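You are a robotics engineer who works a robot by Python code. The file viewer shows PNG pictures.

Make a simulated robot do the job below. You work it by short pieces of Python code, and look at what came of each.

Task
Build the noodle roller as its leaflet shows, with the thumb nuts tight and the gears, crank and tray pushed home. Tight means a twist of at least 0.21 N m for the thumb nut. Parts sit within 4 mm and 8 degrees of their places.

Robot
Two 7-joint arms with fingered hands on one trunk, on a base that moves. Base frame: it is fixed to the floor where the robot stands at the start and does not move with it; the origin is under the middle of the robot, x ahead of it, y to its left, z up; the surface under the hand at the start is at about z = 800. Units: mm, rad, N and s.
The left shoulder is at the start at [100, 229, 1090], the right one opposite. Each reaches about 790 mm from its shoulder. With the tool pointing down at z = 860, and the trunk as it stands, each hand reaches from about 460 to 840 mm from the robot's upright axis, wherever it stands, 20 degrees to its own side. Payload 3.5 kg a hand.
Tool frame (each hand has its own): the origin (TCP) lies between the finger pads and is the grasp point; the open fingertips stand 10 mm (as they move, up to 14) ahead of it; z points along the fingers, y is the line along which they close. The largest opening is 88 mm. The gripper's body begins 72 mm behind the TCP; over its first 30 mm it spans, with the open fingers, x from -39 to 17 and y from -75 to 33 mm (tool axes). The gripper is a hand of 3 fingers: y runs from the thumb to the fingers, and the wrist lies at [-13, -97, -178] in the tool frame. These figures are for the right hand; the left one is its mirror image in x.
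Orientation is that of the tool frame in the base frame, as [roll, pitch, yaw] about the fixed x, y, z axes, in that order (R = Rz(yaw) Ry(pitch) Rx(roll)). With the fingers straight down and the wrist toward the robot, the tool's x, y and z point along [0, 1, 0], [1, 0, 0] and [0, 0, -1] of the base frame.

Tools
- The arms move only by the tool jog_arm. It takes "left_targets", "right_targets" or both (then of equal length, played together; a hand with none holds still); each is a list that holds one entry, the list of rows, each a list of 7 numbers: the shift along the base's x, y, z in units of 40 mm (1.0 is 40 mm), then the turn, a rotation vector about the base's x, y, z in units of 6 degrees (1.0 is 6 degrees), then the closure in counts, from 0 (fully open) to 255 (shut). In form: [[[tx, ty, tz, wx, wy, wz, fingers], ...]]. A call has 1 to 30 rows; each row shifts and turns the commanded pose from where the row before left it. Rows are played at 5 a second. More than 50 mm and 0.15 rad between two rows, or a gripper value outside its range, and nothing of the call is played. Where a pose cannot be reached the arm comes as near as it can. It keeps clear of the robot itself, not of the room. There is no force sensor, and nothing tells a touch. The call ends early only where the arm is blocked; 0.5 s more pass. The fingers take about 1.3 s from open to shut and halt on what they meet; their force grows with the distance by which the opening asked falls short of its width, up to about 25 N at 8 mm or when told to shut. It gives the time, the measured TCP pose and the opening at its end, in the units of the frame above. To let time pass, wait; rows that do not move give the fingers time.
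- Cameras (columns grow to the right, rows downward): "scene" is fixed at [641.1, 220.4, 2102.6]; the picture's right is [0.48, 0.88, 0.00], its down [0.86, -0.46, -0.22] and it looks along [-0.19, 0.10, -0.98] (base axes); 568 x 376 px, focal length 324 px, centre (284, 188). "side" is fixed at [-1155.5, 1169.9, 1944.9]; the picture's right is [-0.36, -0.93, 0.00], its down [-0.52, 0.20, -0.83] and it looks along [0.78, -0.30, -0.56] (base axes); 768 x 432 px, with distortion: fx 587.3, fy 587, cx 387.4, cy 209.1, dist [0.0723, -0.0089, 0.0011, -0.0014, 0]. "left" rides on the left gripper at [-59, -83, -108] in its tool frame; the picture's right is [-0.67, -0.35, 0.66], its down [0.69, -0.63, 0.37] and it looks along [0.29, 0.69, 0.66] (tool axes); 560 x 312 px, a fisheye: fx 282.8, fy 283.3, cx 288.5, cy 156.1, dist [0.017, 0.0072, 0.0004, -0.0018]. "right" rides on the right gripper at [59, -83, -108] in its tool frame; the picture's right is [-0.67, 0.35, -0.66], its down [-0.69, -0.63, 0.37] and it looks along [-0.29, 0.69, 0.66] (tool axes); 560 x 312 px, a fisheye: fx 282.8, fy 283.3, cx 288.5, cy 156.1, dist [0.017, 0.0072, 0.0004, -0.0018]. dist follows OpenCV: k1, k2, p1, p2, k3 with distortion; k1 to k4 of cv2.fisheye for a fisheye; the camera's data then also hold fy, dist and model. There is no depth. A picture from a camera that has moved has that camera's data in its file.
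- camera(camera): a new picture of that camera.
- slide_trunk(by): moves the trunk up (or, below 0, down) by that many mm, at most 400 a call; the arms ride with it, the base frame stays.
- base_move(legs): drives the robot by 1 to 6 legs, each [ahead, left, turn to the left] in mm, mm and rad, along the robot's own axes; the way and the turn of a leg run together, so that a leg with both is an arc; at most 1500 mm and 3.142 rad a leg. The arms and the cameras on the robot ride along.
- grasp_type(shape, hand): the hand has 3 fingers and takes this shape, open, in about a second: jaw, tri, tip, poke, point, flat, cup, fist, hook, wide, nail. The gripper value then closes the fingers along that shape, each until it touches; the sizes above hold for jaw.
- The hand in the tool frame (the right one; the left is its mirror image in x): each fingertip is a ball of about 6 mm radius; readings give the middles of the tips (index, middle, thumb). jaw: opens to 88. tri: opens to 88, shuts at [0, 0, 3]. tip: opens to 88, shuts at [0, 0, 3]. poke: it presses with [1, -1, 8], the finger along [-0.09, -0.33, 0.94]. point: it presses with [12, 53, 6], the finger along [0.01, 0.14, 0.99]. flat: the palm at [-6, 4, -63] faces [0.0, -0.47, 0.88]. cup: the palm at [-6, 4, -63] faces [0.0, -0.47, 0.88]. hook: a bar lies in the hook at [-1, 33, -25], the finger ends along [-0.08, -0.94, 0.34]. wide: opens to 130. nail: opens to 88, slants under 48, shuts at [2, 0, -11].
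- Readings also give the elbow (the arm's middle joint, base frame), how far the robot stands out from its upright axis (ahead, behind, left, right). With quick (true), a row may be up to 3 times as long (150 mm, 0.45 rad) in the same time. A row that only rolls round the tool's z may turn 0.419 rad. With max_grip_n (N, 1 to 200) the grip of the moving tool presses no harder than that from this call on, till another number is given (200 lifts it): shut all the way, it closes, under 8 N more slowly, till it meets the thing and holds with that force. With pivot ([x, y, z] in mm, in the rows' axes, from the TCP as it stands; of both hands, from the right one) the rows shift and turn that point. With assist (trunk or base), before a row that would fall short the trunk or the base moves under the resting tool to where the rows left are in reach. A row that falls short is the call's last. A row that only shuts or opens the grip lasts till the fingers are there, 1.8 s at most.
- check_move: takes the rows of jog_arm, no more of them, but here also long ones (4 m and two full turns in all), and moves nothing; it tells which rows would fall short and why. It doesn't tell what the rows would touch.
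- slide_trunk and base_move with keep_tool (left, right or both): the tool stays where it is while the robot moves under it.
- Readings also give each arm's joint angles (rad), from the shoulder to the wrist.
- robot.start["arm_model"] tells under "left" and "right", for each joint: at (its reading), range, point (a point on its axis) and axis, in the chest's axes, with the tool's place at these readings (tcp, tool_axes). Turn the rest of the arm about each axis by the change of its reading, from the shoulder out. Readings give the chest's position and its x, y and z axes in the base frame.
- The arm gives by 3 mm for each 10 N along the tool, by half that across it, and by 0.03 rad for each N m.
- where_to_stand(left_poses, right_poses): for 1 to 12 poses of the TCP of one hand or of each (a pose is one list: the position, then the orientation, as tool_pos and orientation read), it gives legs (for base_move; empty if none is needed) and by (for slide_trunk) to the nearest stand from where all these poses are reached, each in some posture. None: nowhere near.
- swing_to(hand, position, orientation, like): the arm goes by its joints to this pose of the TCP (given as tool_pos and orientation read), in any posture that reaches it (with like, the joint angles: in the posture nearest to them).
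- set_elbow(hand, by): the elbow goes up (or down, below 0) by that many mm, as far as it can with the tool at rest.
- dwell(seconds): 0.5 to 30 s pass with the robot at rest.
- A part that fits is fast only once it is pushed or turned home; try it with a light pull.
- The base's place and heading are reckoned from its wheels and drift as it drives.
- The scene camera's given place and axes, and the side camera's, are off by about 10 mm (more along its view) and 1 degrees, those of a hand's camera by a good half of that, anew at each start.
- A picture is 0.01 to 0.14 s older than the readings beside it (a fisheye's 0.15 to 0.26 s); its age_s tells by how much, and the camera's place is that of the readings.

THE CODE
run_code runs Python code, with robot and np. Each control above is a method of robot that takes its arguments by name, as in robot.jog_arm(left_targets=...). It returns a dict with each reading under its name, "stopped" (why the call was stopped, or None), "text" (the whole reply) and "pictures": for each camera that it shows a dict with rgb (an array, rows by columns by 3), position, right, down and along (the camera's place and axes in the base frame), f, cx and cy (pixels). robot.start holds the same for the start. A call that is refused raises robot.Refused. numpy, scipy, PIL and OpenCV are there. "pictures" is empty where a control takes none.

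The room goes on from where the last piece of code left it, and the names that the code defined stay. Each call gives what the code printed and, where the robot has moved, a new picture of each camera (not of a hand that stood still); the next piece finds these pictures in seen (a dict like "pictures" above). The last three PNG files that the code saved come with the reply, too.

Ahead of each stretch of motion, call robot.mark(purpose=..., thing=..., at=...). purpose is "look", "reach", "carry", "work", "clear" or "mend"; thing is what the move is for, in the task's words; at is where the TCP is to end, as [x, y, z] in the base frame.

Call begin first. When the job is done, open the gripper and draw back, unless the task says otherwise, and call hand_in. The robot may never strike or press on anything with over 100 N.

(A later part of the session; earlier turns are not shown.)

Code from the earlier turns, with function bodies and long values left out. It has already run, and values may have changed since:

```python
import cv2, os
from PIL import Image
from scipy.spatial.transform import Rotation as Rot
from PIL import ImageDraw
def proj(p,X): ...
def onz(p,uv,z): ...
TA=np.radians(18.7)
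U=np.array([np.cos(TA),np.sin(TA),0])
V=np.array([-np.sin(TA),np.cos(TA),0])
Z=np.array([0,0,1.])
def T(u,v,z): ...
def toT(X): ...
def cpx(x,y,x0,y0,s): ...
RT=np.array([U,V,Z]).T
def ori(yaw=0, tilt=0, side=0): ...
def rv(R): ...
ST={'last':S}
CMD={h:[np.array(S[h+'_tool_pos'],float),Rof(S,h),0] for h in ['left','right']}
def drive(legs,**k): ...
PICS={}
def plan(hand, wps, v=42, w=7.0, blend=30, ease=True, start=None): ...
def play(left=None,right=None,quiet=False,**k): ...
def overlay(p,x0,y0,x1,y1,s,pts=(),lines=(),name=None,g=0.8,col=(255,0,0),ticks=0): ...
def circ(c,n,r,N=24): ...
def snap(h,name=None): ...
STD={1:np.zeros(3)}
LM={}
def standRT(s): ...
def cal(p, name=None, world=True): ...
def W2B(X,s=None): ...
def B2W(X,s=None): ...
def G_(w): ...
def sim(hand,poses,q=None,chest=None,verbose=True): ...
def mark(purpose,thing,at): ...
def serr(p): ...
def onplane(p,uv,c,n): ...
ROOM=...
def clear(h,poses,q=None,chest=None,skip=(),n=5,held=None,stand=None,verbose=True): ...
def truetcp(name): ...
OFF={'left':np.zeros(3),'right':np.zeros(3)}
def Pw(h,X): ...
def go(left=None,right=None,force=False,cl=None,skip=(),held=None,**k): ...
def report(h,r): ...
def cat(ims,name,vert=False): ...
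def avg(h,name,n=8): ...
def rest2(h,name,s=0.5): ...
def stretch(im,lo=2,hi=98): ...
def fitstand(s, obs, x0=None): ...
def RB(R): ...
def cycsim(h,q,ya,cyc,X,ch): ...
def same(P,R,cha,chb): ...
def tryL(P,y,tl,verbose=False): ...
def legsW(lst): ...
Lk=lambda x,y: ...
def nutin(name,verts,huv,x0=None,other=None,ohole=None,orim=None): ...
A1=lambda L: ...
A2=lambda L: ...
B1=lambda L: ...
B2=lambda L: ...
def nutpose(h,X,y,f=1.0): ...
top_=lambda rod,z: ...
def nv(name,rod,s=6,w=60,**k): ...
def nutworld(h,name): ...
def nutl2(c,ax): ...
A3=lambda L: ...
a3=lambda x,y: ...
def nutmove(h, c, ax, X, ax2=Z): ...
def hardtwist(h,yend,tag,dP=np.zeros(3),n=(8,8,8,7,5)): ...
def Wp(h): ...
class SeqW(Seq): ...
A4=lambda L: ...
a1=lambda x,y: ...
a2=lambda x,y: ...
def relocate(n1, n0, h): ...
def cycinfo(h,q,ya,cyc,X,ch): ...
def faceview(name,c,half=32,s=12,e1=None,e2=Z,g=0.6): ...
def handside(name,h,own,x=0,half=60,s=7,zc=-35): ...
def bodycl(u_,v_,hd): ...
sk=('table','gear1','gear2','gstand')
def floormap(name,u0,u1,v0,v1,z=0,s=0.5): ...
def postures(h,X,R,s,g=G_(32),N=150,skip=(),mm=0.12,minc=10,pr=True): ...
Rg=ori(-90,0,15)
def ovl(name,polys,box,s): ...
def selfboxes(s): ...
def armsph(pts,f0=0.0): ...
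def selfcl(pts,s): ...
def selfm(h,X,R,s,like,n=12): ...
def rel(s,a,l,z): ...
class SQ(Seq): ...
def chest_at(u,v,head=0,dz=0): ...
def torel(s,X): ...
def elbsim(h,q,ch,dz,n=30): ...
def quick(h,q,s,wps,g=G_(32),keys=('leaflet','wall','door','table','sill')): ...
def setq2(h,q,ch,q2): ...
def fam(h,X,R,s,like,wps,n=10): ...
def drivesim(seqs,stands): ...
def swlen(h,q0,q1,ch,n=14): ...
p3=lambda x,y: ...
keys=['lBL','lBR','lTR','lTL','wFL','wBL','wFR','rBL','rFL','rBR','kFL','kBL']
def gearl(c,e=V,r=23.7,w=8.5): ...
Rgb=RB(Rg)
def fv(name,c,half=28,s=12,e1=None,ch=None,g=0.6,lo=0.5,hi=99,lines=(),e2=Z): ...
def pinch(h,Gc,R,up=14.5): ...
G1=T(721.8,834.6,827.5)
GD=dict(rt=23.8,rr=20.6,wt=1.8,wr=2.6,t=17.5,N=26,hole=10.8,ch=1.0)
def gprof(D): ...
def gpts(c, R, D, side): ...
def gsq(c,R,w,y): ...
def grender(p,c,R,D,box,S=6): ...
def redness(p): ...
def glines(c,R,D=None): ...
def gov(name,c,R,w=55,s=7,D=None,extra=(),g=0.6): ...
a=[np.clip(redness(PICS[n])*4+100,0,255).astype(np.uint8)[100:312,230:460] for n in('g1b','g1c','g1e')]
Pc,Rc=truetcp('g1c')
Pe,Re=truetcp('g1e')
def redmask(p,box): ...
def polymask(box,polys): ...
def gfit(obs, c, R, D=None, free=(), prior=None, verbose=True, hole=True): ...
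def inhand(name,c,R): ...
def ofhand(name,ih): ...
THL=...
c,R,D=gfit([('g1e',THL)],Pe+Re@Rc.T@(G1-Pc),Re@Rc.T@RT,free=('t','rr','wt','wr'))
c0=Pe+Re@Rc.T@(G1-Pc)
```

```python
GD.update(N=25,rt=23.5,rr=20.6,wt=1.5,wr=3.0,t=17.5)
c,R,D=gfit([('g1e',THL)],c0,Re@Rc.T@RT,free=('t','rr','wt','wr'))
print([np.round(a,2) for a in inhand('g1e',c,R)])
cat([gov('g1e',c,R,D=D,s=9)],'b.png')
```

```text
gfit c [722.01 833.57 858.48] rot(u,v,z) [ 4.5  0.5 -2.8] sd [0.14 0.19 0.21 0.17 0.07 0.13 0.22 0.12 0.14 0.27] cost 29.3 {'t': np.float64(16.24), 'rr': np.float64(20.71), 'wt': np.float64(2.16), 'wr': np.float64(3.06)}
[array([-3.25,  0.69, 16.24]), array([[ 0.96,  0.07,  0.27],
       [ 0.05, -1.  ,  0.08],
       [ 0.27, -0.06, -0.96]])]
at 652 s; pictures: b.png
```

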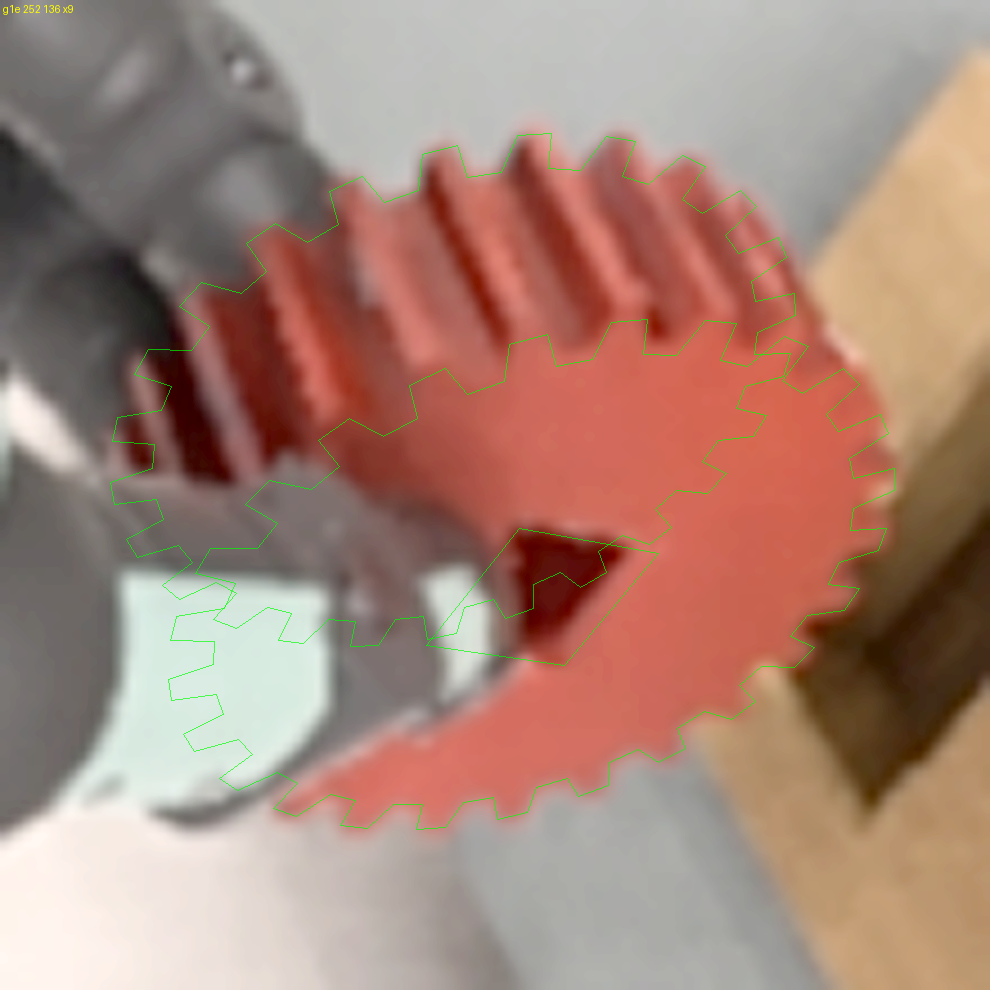

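```python
GD.update(t=16.3,rr=20.7,wt=2.1,wr=3.0)
GI={'left':inhand('g1e',c,R)}
def gheld(h): c_,R_=GI[h];return np.vstack([circ(c_+R_[:,1]*s*8.2,R_[:,1],23.5,12) for s in(1,-1)])
ROOM.pop('gear1',None);G2=T(722,899,827.5)
r=ST['last']
def standnow(dz=150):
    r=ST['last'];b=toT(B2W([*r['robot x, y, heading'][:2],0]));return (b[0],b[1],np.degrees(r['robot x, y, heading'][2]-TA+STD[ST['stand']][2]),dz)
S6=standnow();print(S6)
psL=plan('left',[(Pw('left',T(719,845,903)),Rgb,None),(Pw('left',T(712,930,912)),Rgb,None),(Pw('left',T(690,1030,930)),Rgb,None),(Pw('left',rel(S6,385,250,950)),RB(ori(-100,0,15)),None)],blend=40,v=45)
ok,qe=sim('left',psL);clear('left',psL,held=gheld('left'))
L=SQ('left',qe,S6,G_(17));R_=SQ('right',r['right_joint angles'],S6,G_(32))
SA=(285,1640,0,150)
drivesim([L,R_],[(190,1590,-15,150),SA])
GX2=pinch('right',G2,Rg)
R_.jog([(T(700,1040,930),Rg),(T(718,960,890),Rg)],skip=sk);R_.jog([(GX2+Z*24,Rg),(GX2,Rg)],skip=sk)
```

```text
(np.float64(229.20285814829725), np.float64(1342.6297807942456), np.float64(-70.64029532414114), 150)
left ok rows 9 min margin 0.16 j4 row 8 err 0.0 camgap 99 max dq 0.22 elbow zmin 992 end elb [ 656. 1403.  992.] q [ 0.15  0.67 -0.19  2.35  1.06 -1.83  0.63]
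  clear: [('gear2', (18, 'held', 1)), ('sill', (29, 'wrist', 0)), ('leaflet', (33, 'cam', 1)), ('gstand', (39, 'held', 0)), ('table', (55, 'held', 0))]
to (190, 1590, -15, 150) column/wall/leg [ 62 236  60]
left move n 14 marg (0.16, 4) err 0.0 cg 99 self 108 [('door', (76, 'fing', 8)), ('wall', (78, 'fing', 8)), ('leaflet', (107, 'knuck', 0))] q [ 0.15  0.67 -0.19  2.35  1.06 -1.83  0.63] elb [ 385. 1969.  992.] tcp [ 632. 1723.  950.]
right move n 14 marg (0.44, 4) err 0.0 cg 100 self 159 [('leaflet', (128, 'fing', 11)), ('gusL', (160, 'fing', 9)), ('cradleL', (178, 'fing', 5))] q [ 1.03  1.91 -1.39  2.07  2.09 -0.46  0.11] elb [ 121. 1057. 1318.] tcp [ 472. 1118. 1013.]
to (285, 1640, 0, 150) column/wall/leg [356 293 305]
left move n 14 marg (0.16, 4) err 0.0 cg 99 self 108 [('door', (73, 'fing', 13)), ('wall', (75, 'fing', 13)), ('table', (666, 'fing', 0))] q [ 0.15  0.67 -0.19  2.35  1.06 -1.83  0.63] elb [ 375. 2056.  992.] tcp [ 678. 1882.  950.]
right move n 14 marg (0.44, 4) err 0.0 cg 100 self 159 [('door', (69, 'fing', 13)), ('wall', (72, 'fing', 13)), ('leaflet', (154, 'palm', 1))] q [ 1.03  1.91 -1.39  2.07  2.09 -0.46  0.11] elb [ 356. 1107. 1318.] tcp [ 679. 1257. 1013.]
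right jog n 19 marg (0.31, 7) err 0.0 cg 100 self 157 [('wall', (33, 'cam', 18)), ('door', (61, 'cam', 15)), ('leaflet', (65, 'wrist', 18))] q [ 0.87  1.51 -1.47  1.29  1.19 -0.94  2.41] elb [ 434. 1112. 1227.] tcp [718. 960. 890.]
right jog n 4 marg (0.66, 7) err 0.0 cg 100 self 149 [('leaflet', (28, 'fore', 2)), ('wall', (29, 'cam', 2)), ('sill', (65, 'cam', 2))] q [ 0.8   1.29 -1.47  0.78  1.36 -0.69  2.  ] elb [ 465. 1133. 1169.] tcp [722. 899. 845.]
at 652 s; pictures: none, as the robot has not moved
```

```python
mark('carry','gear',psL[-1][0])
r=go(left=psL,cl=12,held=gheld('left'))
mark('reach','second gear',W2B(rel(SA,395,-380,1013)))
r=drive(legsW([(195,1595,-14),SA[:3]]))
STD[7]=STD[6].copy();ST['stand']=7
r=robot.dwell(seconds=0.5);ST['last']=r
for h,n in(('left','s7L'),('right','s7R')): snap(h,n);avg(h,n,6)
print(standnow())
overlay(cal('s7R'),0,0,560,312,3,pts={k:LM[k] for k in keys},name='b.png')
```

```text
left ok rows 9 min margin 0.16 j4 row 8 err 0.0 camgap 99 max dq 0.22 elbow zmin 992 end elb [ 656. 1403.  992.] q [ 0.15  0.67 -0.19  2.35  1.06 -1.83  0.63]
  clear: [('gear2', (18, 'held', 1)), ('sill', (29, 'wrist', 0)), ('leaflet', (33, 'cam', 1)), ('gstand', (39, 'held', 0))]
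t 653.7 stopped None base [-201.3, 1340.6, -0.904] chest [-209.2, 1352.0, 1230.1]
left T [ 606.6 1053.9  951.4] err [2.8 1.  1.4] rot err [ 0.19 -0.05 -0.03] w 16.1 elb [ 666. 1397.  989.] q [ 0.15  0.67 -0.18  2.36  1.08 -1.85  0.63]
t 658.1 stopped None base [-245.7, 1645.1, 0.322] chest [-253.8, 1640.8, 1229.7]
left T [ 688.4 1881.9  952.7] err [0. 0. 0.] rot err [0. 0. 0.] w 16.0 elb [ 384. 2055.  991.] q [ 0.15  0.67 -0.17  2.37  1.08 -1.85  0.62]
right T [ 688.2 1253.3 1013.2] err [0. 0. 0.] rot err [0. 0. 0.] w 33.9 elb [ 364. 1107. 1319.] q [ 1.03  1.9  -1.39  2.07  2.09 -0.46  0.11]
(np.float64(285.2847979372582), np.float64(1645.024334365416), np.float64(-0.5102612001283733), 150)
at 659 s; pictures: scene, right, left, side, b.png
```

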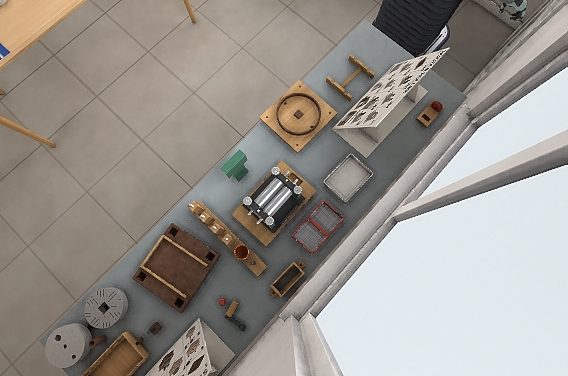

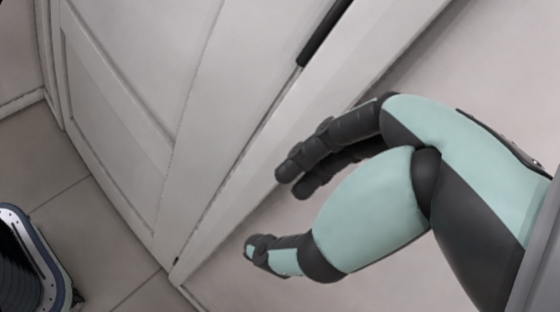

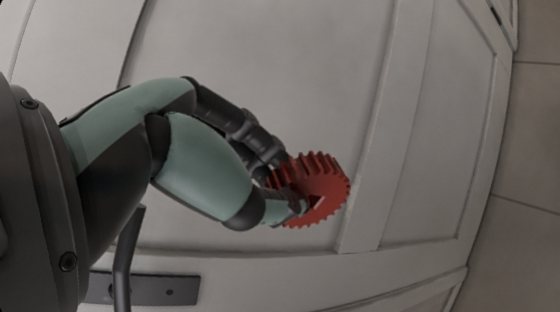

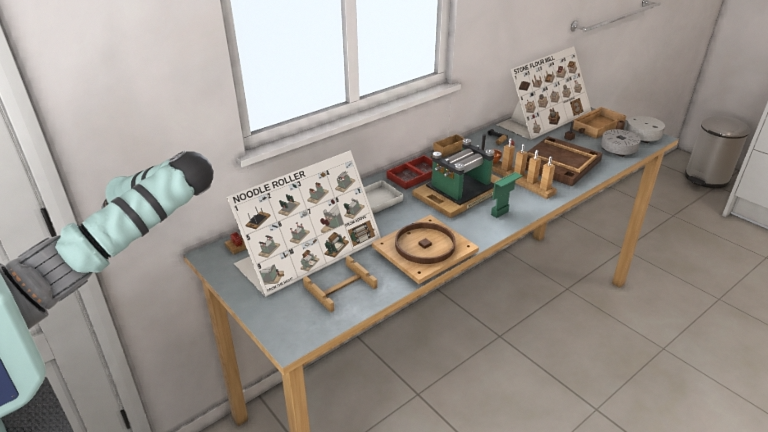

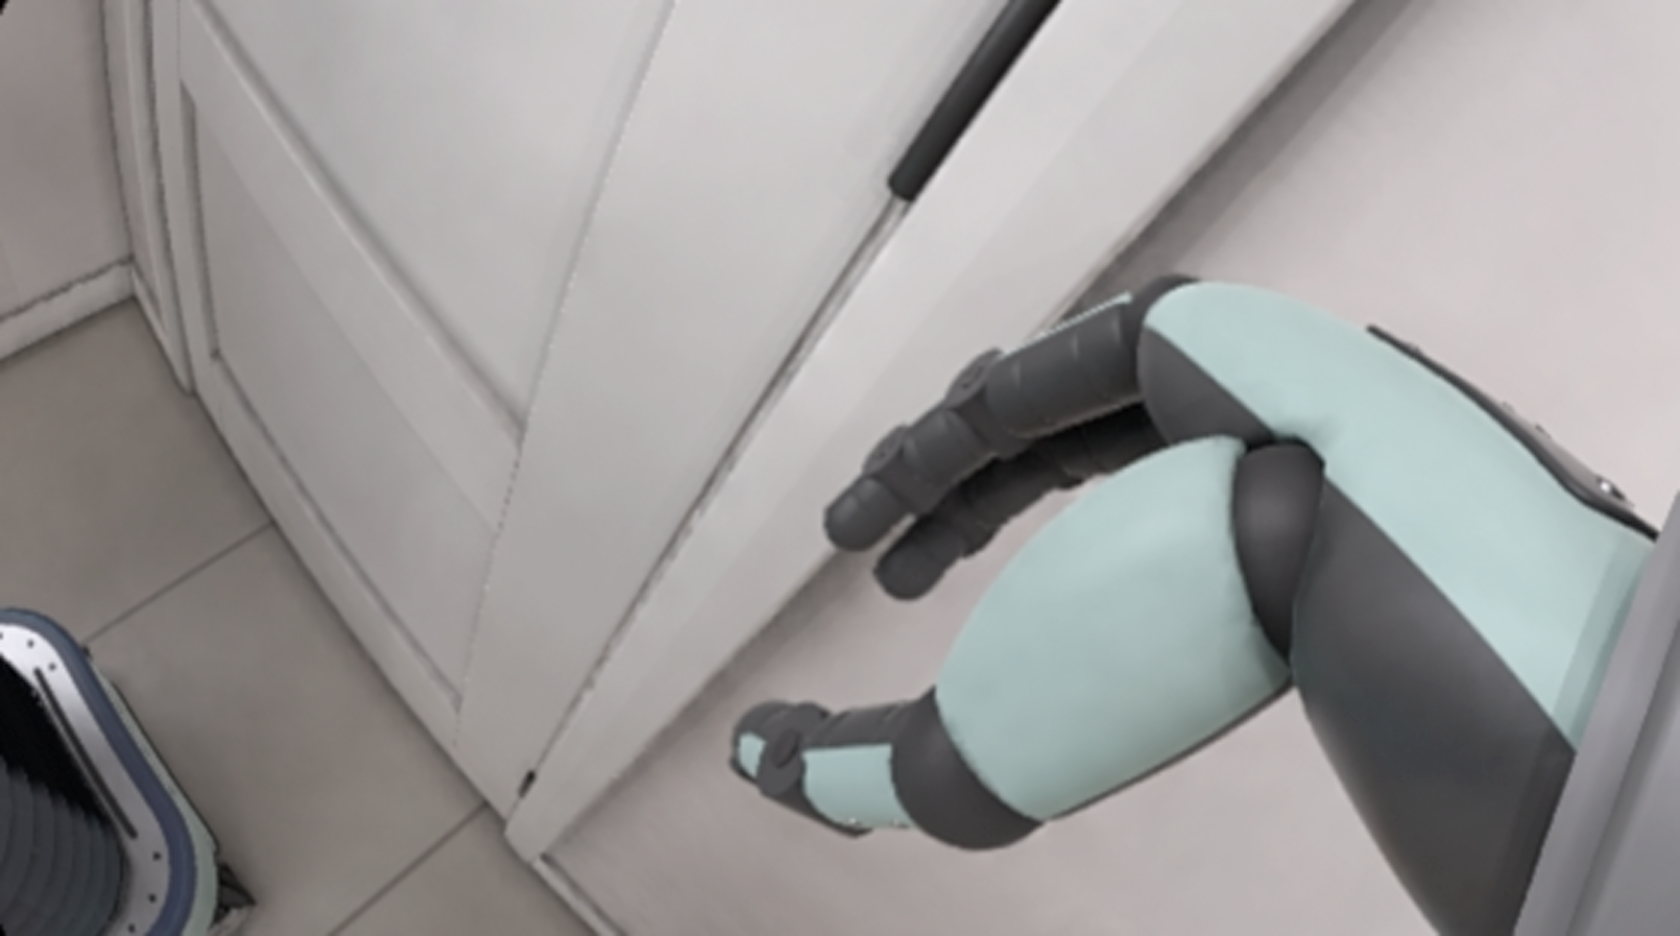

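```python
p=cal('s7L');print('handle plate',toT(onplane(p,np.array([145,290]),T(800,0,0),U)).round(0),'lever tip if u=745',toT(onplane(p,np.array([141,207]),T(745,0,0),U)).round(0))
c,R,_=gfit([('s7L',THL)],*ofhand('s7L',GI['left']));ih=inhand('s7L',c,R);print(ih[0].round(2),np.degrees(rv(ih[1]@GI['left'][1].T)).round(1));GI['left']=ih
Rgb=RB(Rg);OFF['right']=T(0,0,0)
mark('reach','second gear',W2B(GX2))
ps=plan('right',[(W2B(T(680,1130,975)),RB(ori(-45,0,15)),G_(32)),(W2B(T(700,1010,915)),Rgb,None)],blend=45,w=8.3)
r=go(right=ps,cl=25)
rest2('right','g2a');avg('right','g2a',8)
overlay(cal('g2a'),0,0,560,312,3,pts={k:LM[k] for k in keys},lines=gearl(G2,w=8.2),name='a.png',col=(0,255,0),g=0.7)
```

```text
handle plate [ 800. 2030.  997.] lever tip if u=745 [ 745. 1928. 1016.]
gfit c [ 682.88 1889.24  935.26] rot(u,v,z) [ 2.   1.2 57.8] sd [0.12 0.17 0.16 0.1  0.07 0.09] cost 28.5 {}
[-2.4   1.62 17.27] [-2.1  0.4 -1.2]
right ok rows 14 min margin 0.40 j7 row 13 err 0.0 camgap 100 max dq 0.35 elbow zmin 1254 end elb [ 411. 1113. 1254.] q [ 0.92  1.61 -1.48  1.56  1.16 -1.1   2.6 ]
  clear: [('wall', (50, 'cam', 13)), ('door', (71, 'fing', 0)), ('leaflet', (79, 'palm', 13)), ('gear2', (94, 'fing', 13))]
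t 662.4 stopped None base [-245.9, 1644.9, 0.32] chest [-252.9, 1638.4, 1229.3]
right T [ 710.3 1003.8  914.3] err [-0.5  0.8 -0.7] rot err [-0.25 -0.07 -0.12] w 33.9 elb [ 422. 1104. 1257.] q [ 0.91  1.62 -1.48  1.58  1.15 -1.11  2.62]
right settled [ 700.4 1009.2  914.3] err [ 0.4 -0.8 -0.7] [-0.29 -0.07 -0.2 ]
at 663 s; pictures: scene, right, side, a.png
```

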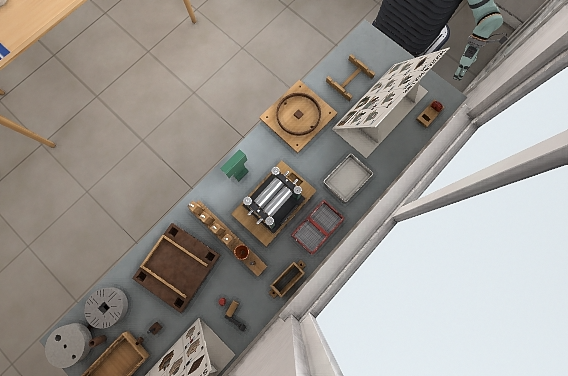

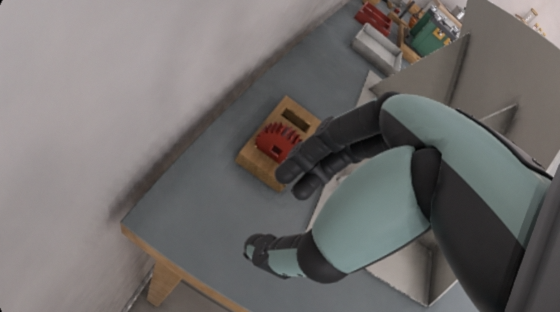

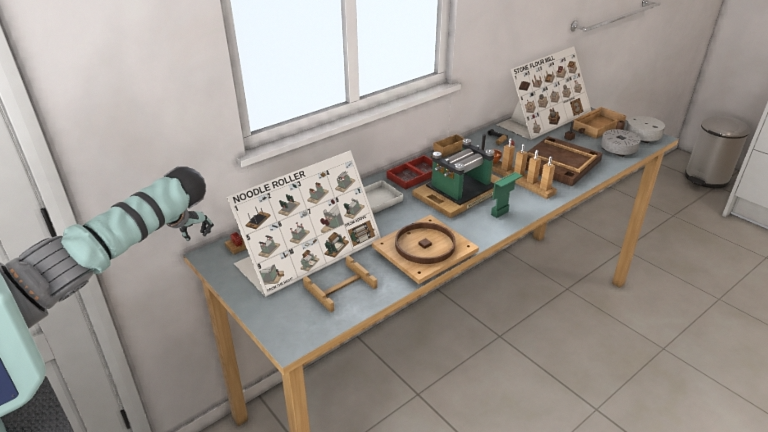

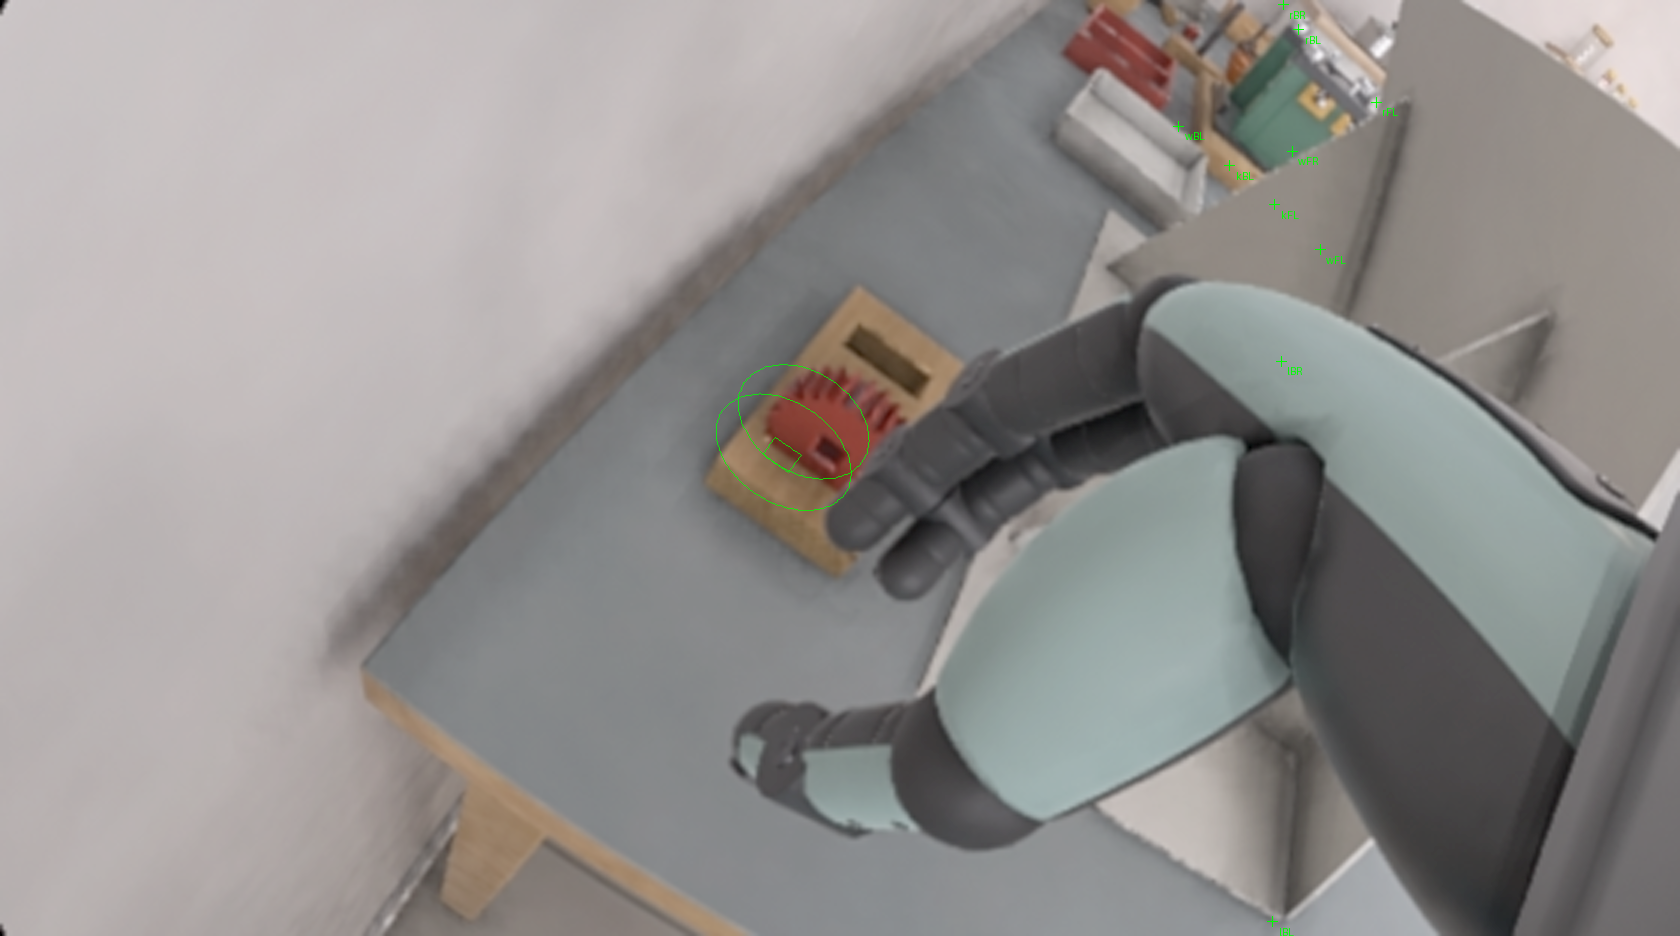

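```python
pa=cal('g1a');pb=cal('g1b')
hc={'hNL':onz(pa,cpx(622,925,230,60,6),815.5),'hNR':onz(pa,cpx(893,612,230,60,6),815.5),'hFR':onz(pa,cpx(478,152,230,60,6),815.5)}
print({k:toT(np.ravel(v)).round(1) for k,v in hc.items()})
c2,R2,_=gfit([('g1b',[])],G2,RT)
LM['hNL']=np.ravel(hc['hNL']);LM['g2h']=c2+V*8.15
overlay(cal('g2a'),220,80,330,200,8,name='a.png',g=0.7);overlay(cal('g2a'),340,0,490,110,7,name='b.png',g=0.7,pts={k:LM[k] for k in ['rBL','rFL','lfoot']})
```

```text
{'hNL': array([749.6, 925.2, 815.5]), 'hNR': array([693. , 927.4, 815.5]), 'hFR': array([693. , 807.5, 815.5])}
gfit c [722.53 897.84 827.05] rot(u,v,z) [-1.7 -0.1 -1. ] sd [0.1  0.05 0.16 0.04 0.11 0.05] cost 18.1 {}
at 663 s; pictures: a.png, b.png
```

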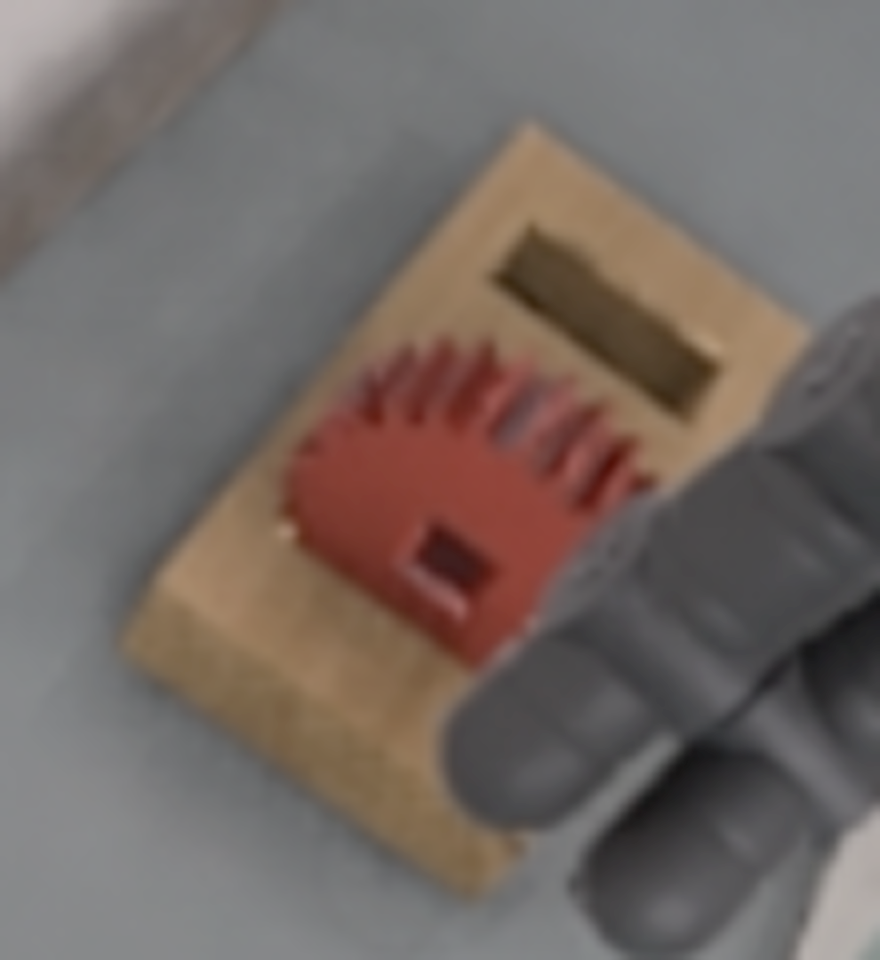

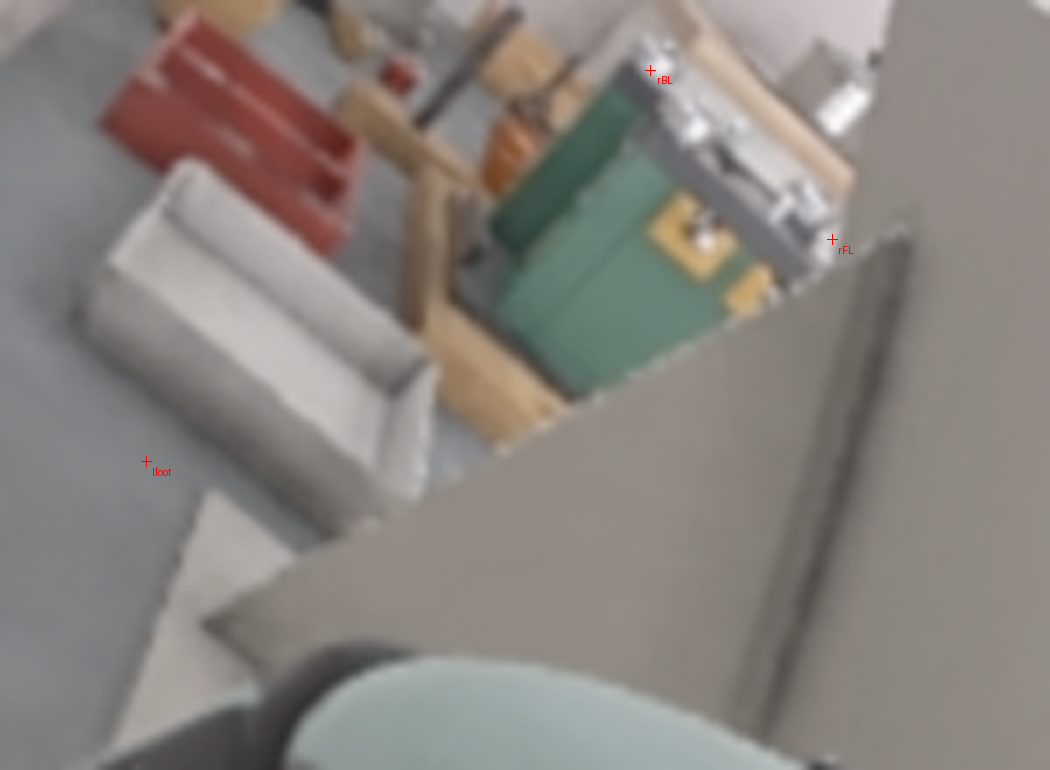

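```python
G2=T(722.3,898.2,827.5);LM['g2h']=G2+V*8.15
fitstand(7,{'g2a':{'hNL':cpx(160,578,220,80,8),'g2h':cpx(447,570,220,80,8),'lfoot':cpx(210,490,340,0,7),'lBL':p3(1283,916)}})
print(standnow(),toT(truetcp('g2a')[0]))
overlay(cal('g2a'),0,0,560,312,3,pts={k:LM[k] for k in keys},lines=gearl(G2,w=8.2)+[[T(792,1040,800),T(792,300,800)],[T(812,1040,800),T(812,300,800)]],name='a.png',col=(0,255,0),g=0.7)
Rgb=RB(Rg);GX2=pinch('right',G2,Rg);print(toT(GX2))
ps=plan('right',[(W2B(T(717,935,885)),Rgb,None),(W2B(GX2+Z*24),Rgb,None)],blend=25);sim('right',ps);clear('right',ps)
```

```text
stand 7 [17.5 14.1  0. ] 1.3 [ 0.1  0.1 -0.2 -1.1 -0.7  0.3  2.1  0.5]
(np.float64(278.32866909544697), np.float64(1646.2409362016713), np.float64(0.9330434191242958), 150) [ 709.32685558 1021.08602132  914.30810593]
[722.5671144  898.2        844.86681878]
right ok rows 5 min margin 0.46 j7 row 0 err 0.0 camgap 100 max dq 0.24 elbow zmin 1181 end elb [ 461. 1139. 1181.] q [ 0.82  1.32 -1.47  0.76  1.44 -0.71  1.93]
  clear: [('gear2', (13, 'fing', 3)), ('leaflet', (28, 'fore', 4)), ('wall', (29, 'cam', 4)), ('gstand', (42, 'fing', 4)), ('table', (58, 'fing', 4))]
at 663 s; pictures: a.png
```

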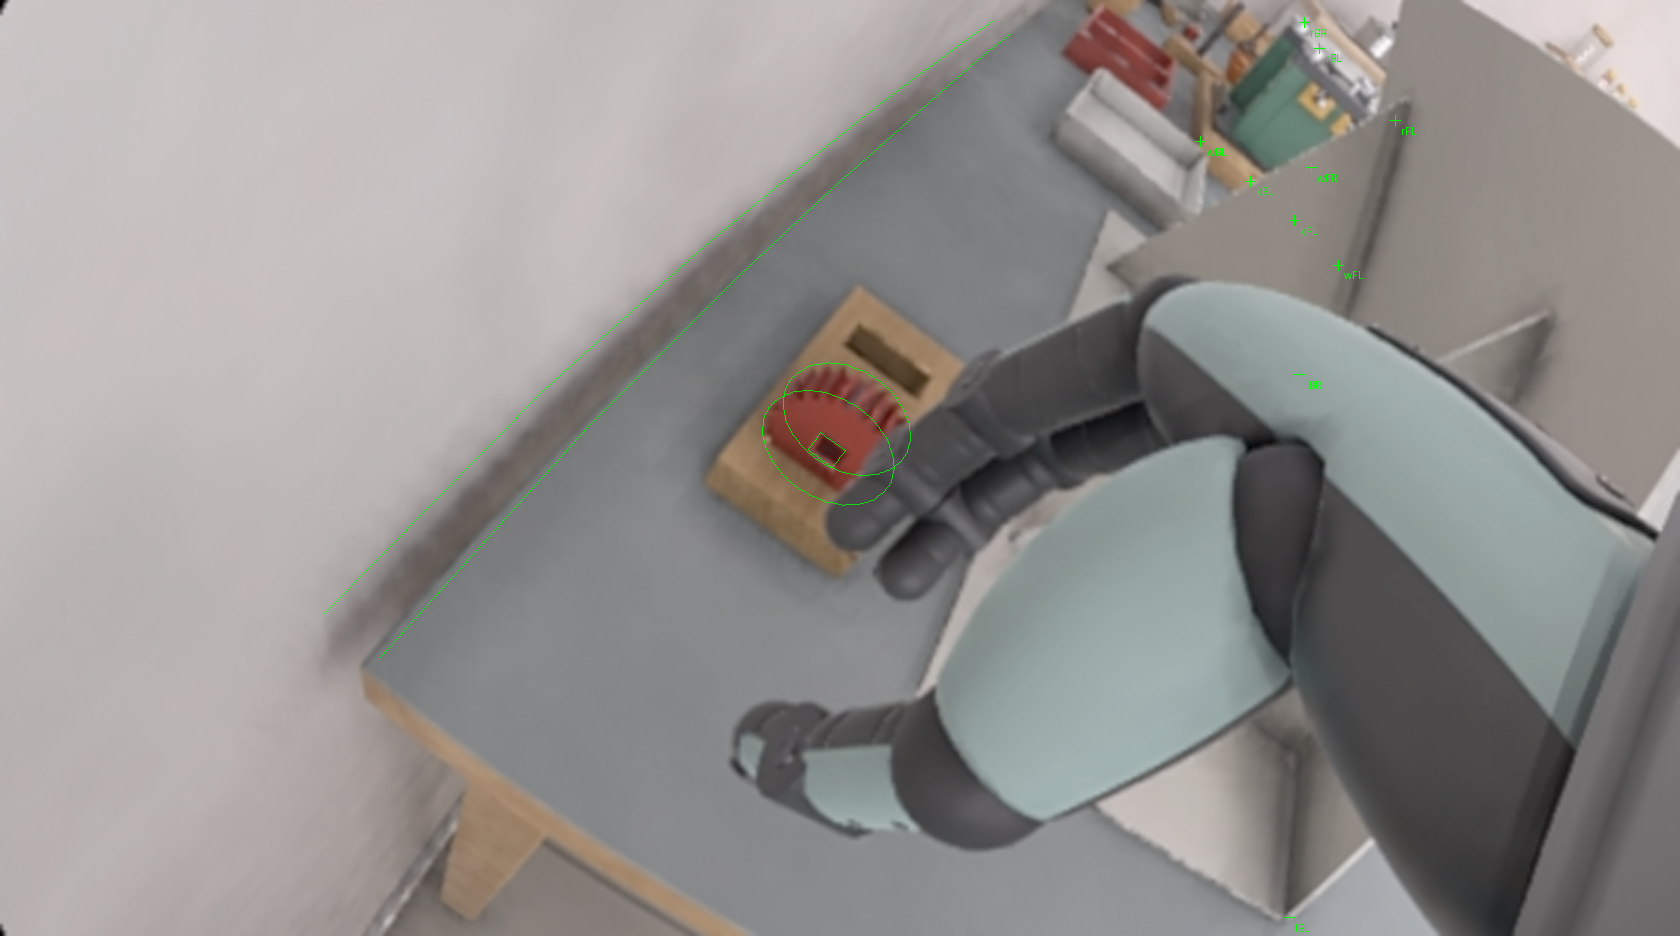

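```python
r=go(right=ps,cl=8)
rest2('right','g2b');avg('right','g2b',8)
cat([gov('g2b',G2,RT,w=60,s=8)],'a.png')
```

```text
right ok rows 5 min margin 0.46 j7 row 0 err 0.0 camgap 100 max dq 0.24 elbow zmin 1181 end elb [ 461. 1139. 1181.] q [ 0.82  1.32 -1.47  0.76  1.44 -0.71  1.93]
  clear: [('gear2', (13, 'fing', 3)), ('leaflet', (28, 'fore', 4)), ('wall', (29, 'cam', 4)), ('gstand', (42, 'fing', 4))]
t 664.5 stopped None base [-245.9, 1644.9, 0.32] chest [-253.0, 1638.4, 1229.3]
right T [719.3 878.9 868.8] err [-2.3 -0.1 -0.1] rot err [-0.03 -0.01  0.24] w 33.9 elb [ 462. 1124. 1182.] q [ 0.8   1.34 -1.44  0.78  1.42 -0.71  1.93]
right settled [721.7 898.7 869.3] err [-0.9  0.5  0.4] [0.04 0.1  0.18]
at 665 s; pictures: scene, right, side, a.png
```

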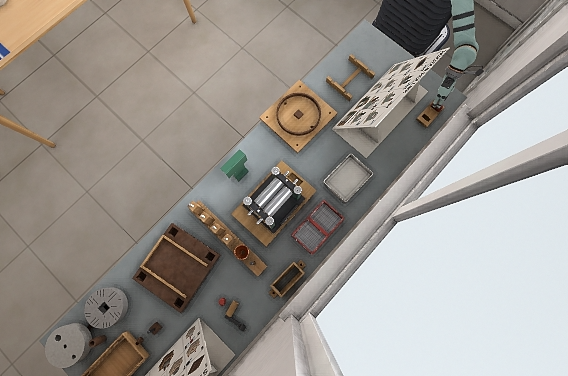

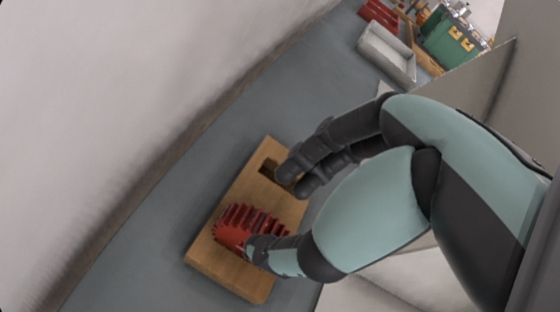

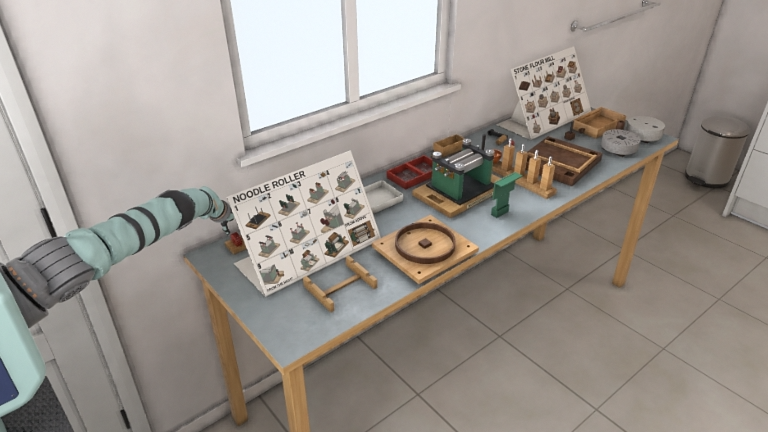

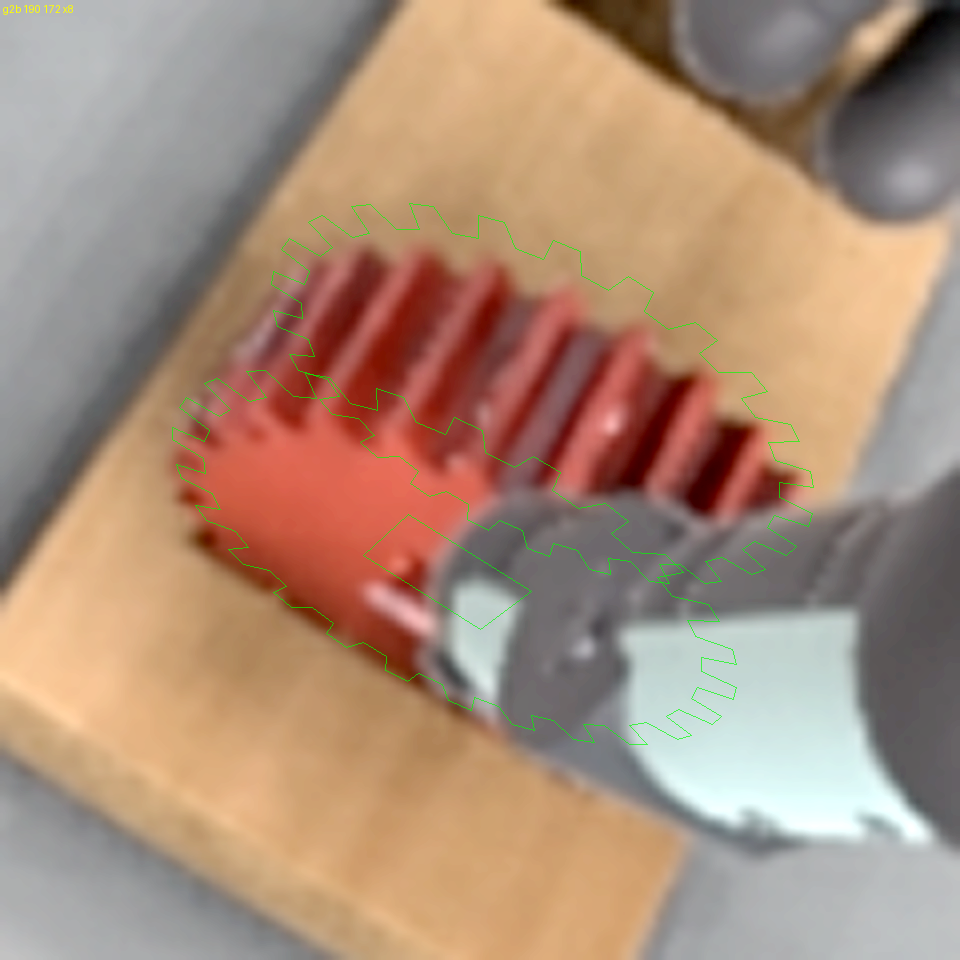

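```python
cq=lambda pts,x0,y0,s:[cpx(x,y,x0,y0,s) for x,y in pts]
occ=[cq([(960,470),(830,495),(730,510),(660,478),(500,478),(440,530),(410,650),(180,510),(0,700),(0,960),(960,960)],190,172,8)]
pri=lambda c,R:np.degrees(rv(R@RT.T))/2.0
c2,R2,_=gfit([('g2b',occ)],G2+V*3.5-U*1.5,RT,prior=pri)
pri2=lambda c,R:np.r_[np.degrees(rv(R@RT.T))/2.0,(c[2]-827.5)*3]
c3,R3,_=gfit([('g2b',occ)],c2,R2,prior=pri2)
cat([gov('g2b',c2,R2,w=60,s=8)],'a.png')
print(toT(np.ravel(onz(cal('g2b'),np.array([185.5,257]),815.5))),toT(LM['hNL']))
```

```text
gfit c [720.25 901.23 827.22] rot(u,v,z) [-0.1  1.  -1.2] sd [0.05 0.27 0.45 0.17 0.12 0.12] cost 11.9 {}
gfit c [720.26 901.38 827.49] rot(u,v,z) [-0.2  1.  -1.2] sd [0.05 0.11 0.08 0.15 0.1  0.11] cost 11.9 {}
[747.78986624 930.35359518 815.5       ] [749.57062674 925.18673151 815.5       ]
at 665 s; pictures: a.png
```

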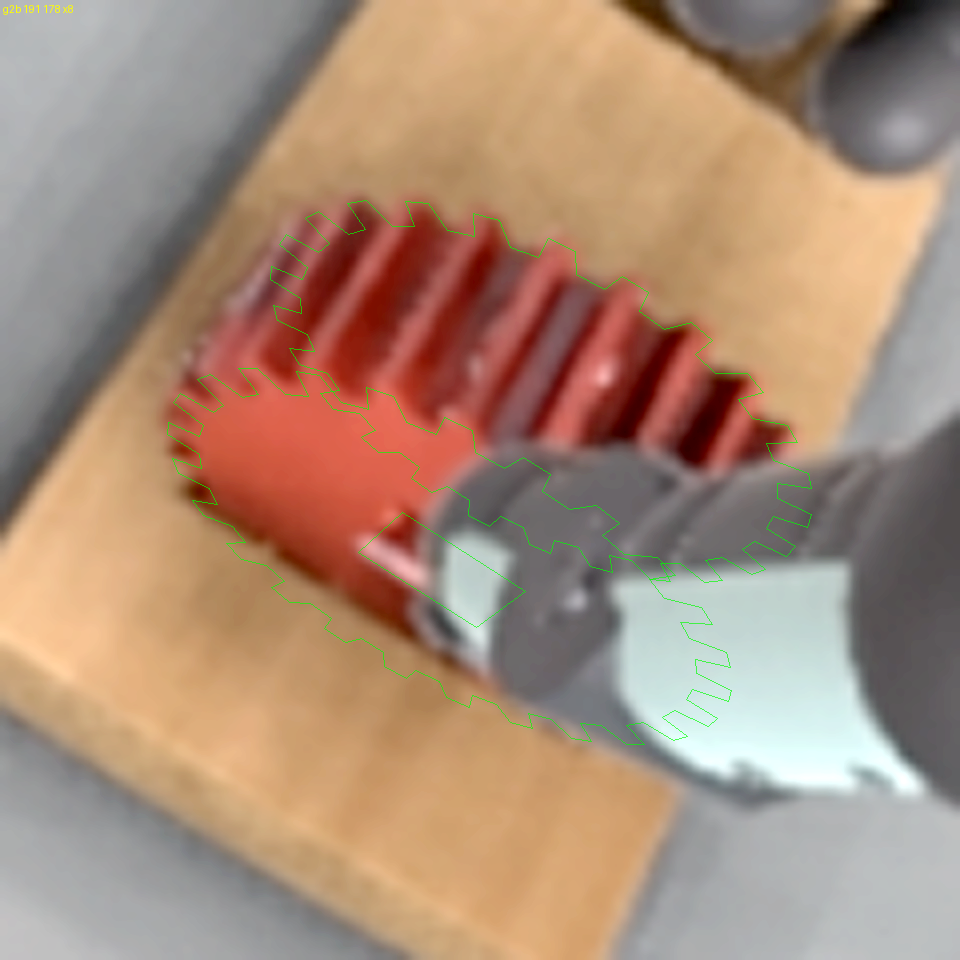

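```python
G2=T(720.3,901.3,827.4);Rg2=ori(-91,0,15);Rgb=RB(Rg2);Xg=pinch('right',G2,Rg2)
Pt,Rt=truetcp('g2b');d=Xg-Pt;P=CMD['right'][0]+standRT(7)[0].T@d+Z*0.5
ps=[(P+Z*11,Rgb,G_(30)),(P,Rgb,G_(28))];sim('right',ps);clear('right',ps,skip=('gear2',))
r=play(right=ps,quiet=True)
r=play(right=[(P,Rgb,G_(6))],quiet=True,max_grip_n=12);report('right',r);print(r['right_fingertips'])
snap('right','g2d');serr(PICS['g2d'])
mark('carry','second gear',P+Z*30)
r=play(right=[(P+Z*6,Rgb,G_(6)),(P+Z*18,Rgb,G_(6)),(P+Z*32,Rgb,G_(6))],quiet=True);report('right',r)
rest2('right','g2e');avg('right','g2e',8)
Pc,Rc=truetcp('g2d');Pe,Re=truetcp('g2e');c0=Pe+Re@Rc.T@(G2-Pc)
cat([gov('g2e',c0,RT,w=60,s=8)],'a.png')
```

```text
right ok rows 2 min margin 0.65 j4 row 1 err 0.0 camgap 100 max dq 0.06 elbow zmin 1160 end elb [ 468. 1147. 1160.] q [ 0.79  1.25 -1.44  0.68  1.42 -0.69  1.93]
  clear: [('gstand', (18, 'fing', 1)), ('wall', (29, 'cam', 1)), ('leaflet', (33, 'fore', 0)), ('table', (34, 'fing', 1)), ('gusL', (66, 'palm', 1))]
t 667.0 err [-0.3 -0.2 -0.7] rz 0.15 w 15.6 tips x [ 5.2 -9.9 -0.1] (array([-3.3,  1.8]), 13.1) q [ 0.78  1.26 -1.44  0.7   1.41 -0.69  1.94] None
[[5.2, 11.7, 3.0], [-9.9, 13.1, 2.7], [-0.1, -10.9, 2.0]]
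right settled [722.2 901.4 844.4] err [ 0.7  0.6 -0.4] [-0.06  0.06  0.05]
t 667.9 err [-0.1 -1.1 -0.2] rz 0.15 w 15.3 tips x [ 5.2 -9.9 -0.1] (array([-3.3,  1.8]), 13.1) q [ 0.81  1.36 -1.42  0.82  1.4  -0.76  1.98] None
right settled [722.2 899.  877.9] err [ 0.7 -1.8  1.1] [-0.02  0.15  0.18]
at 668 s; pictures: scene, right, side, a.png
```

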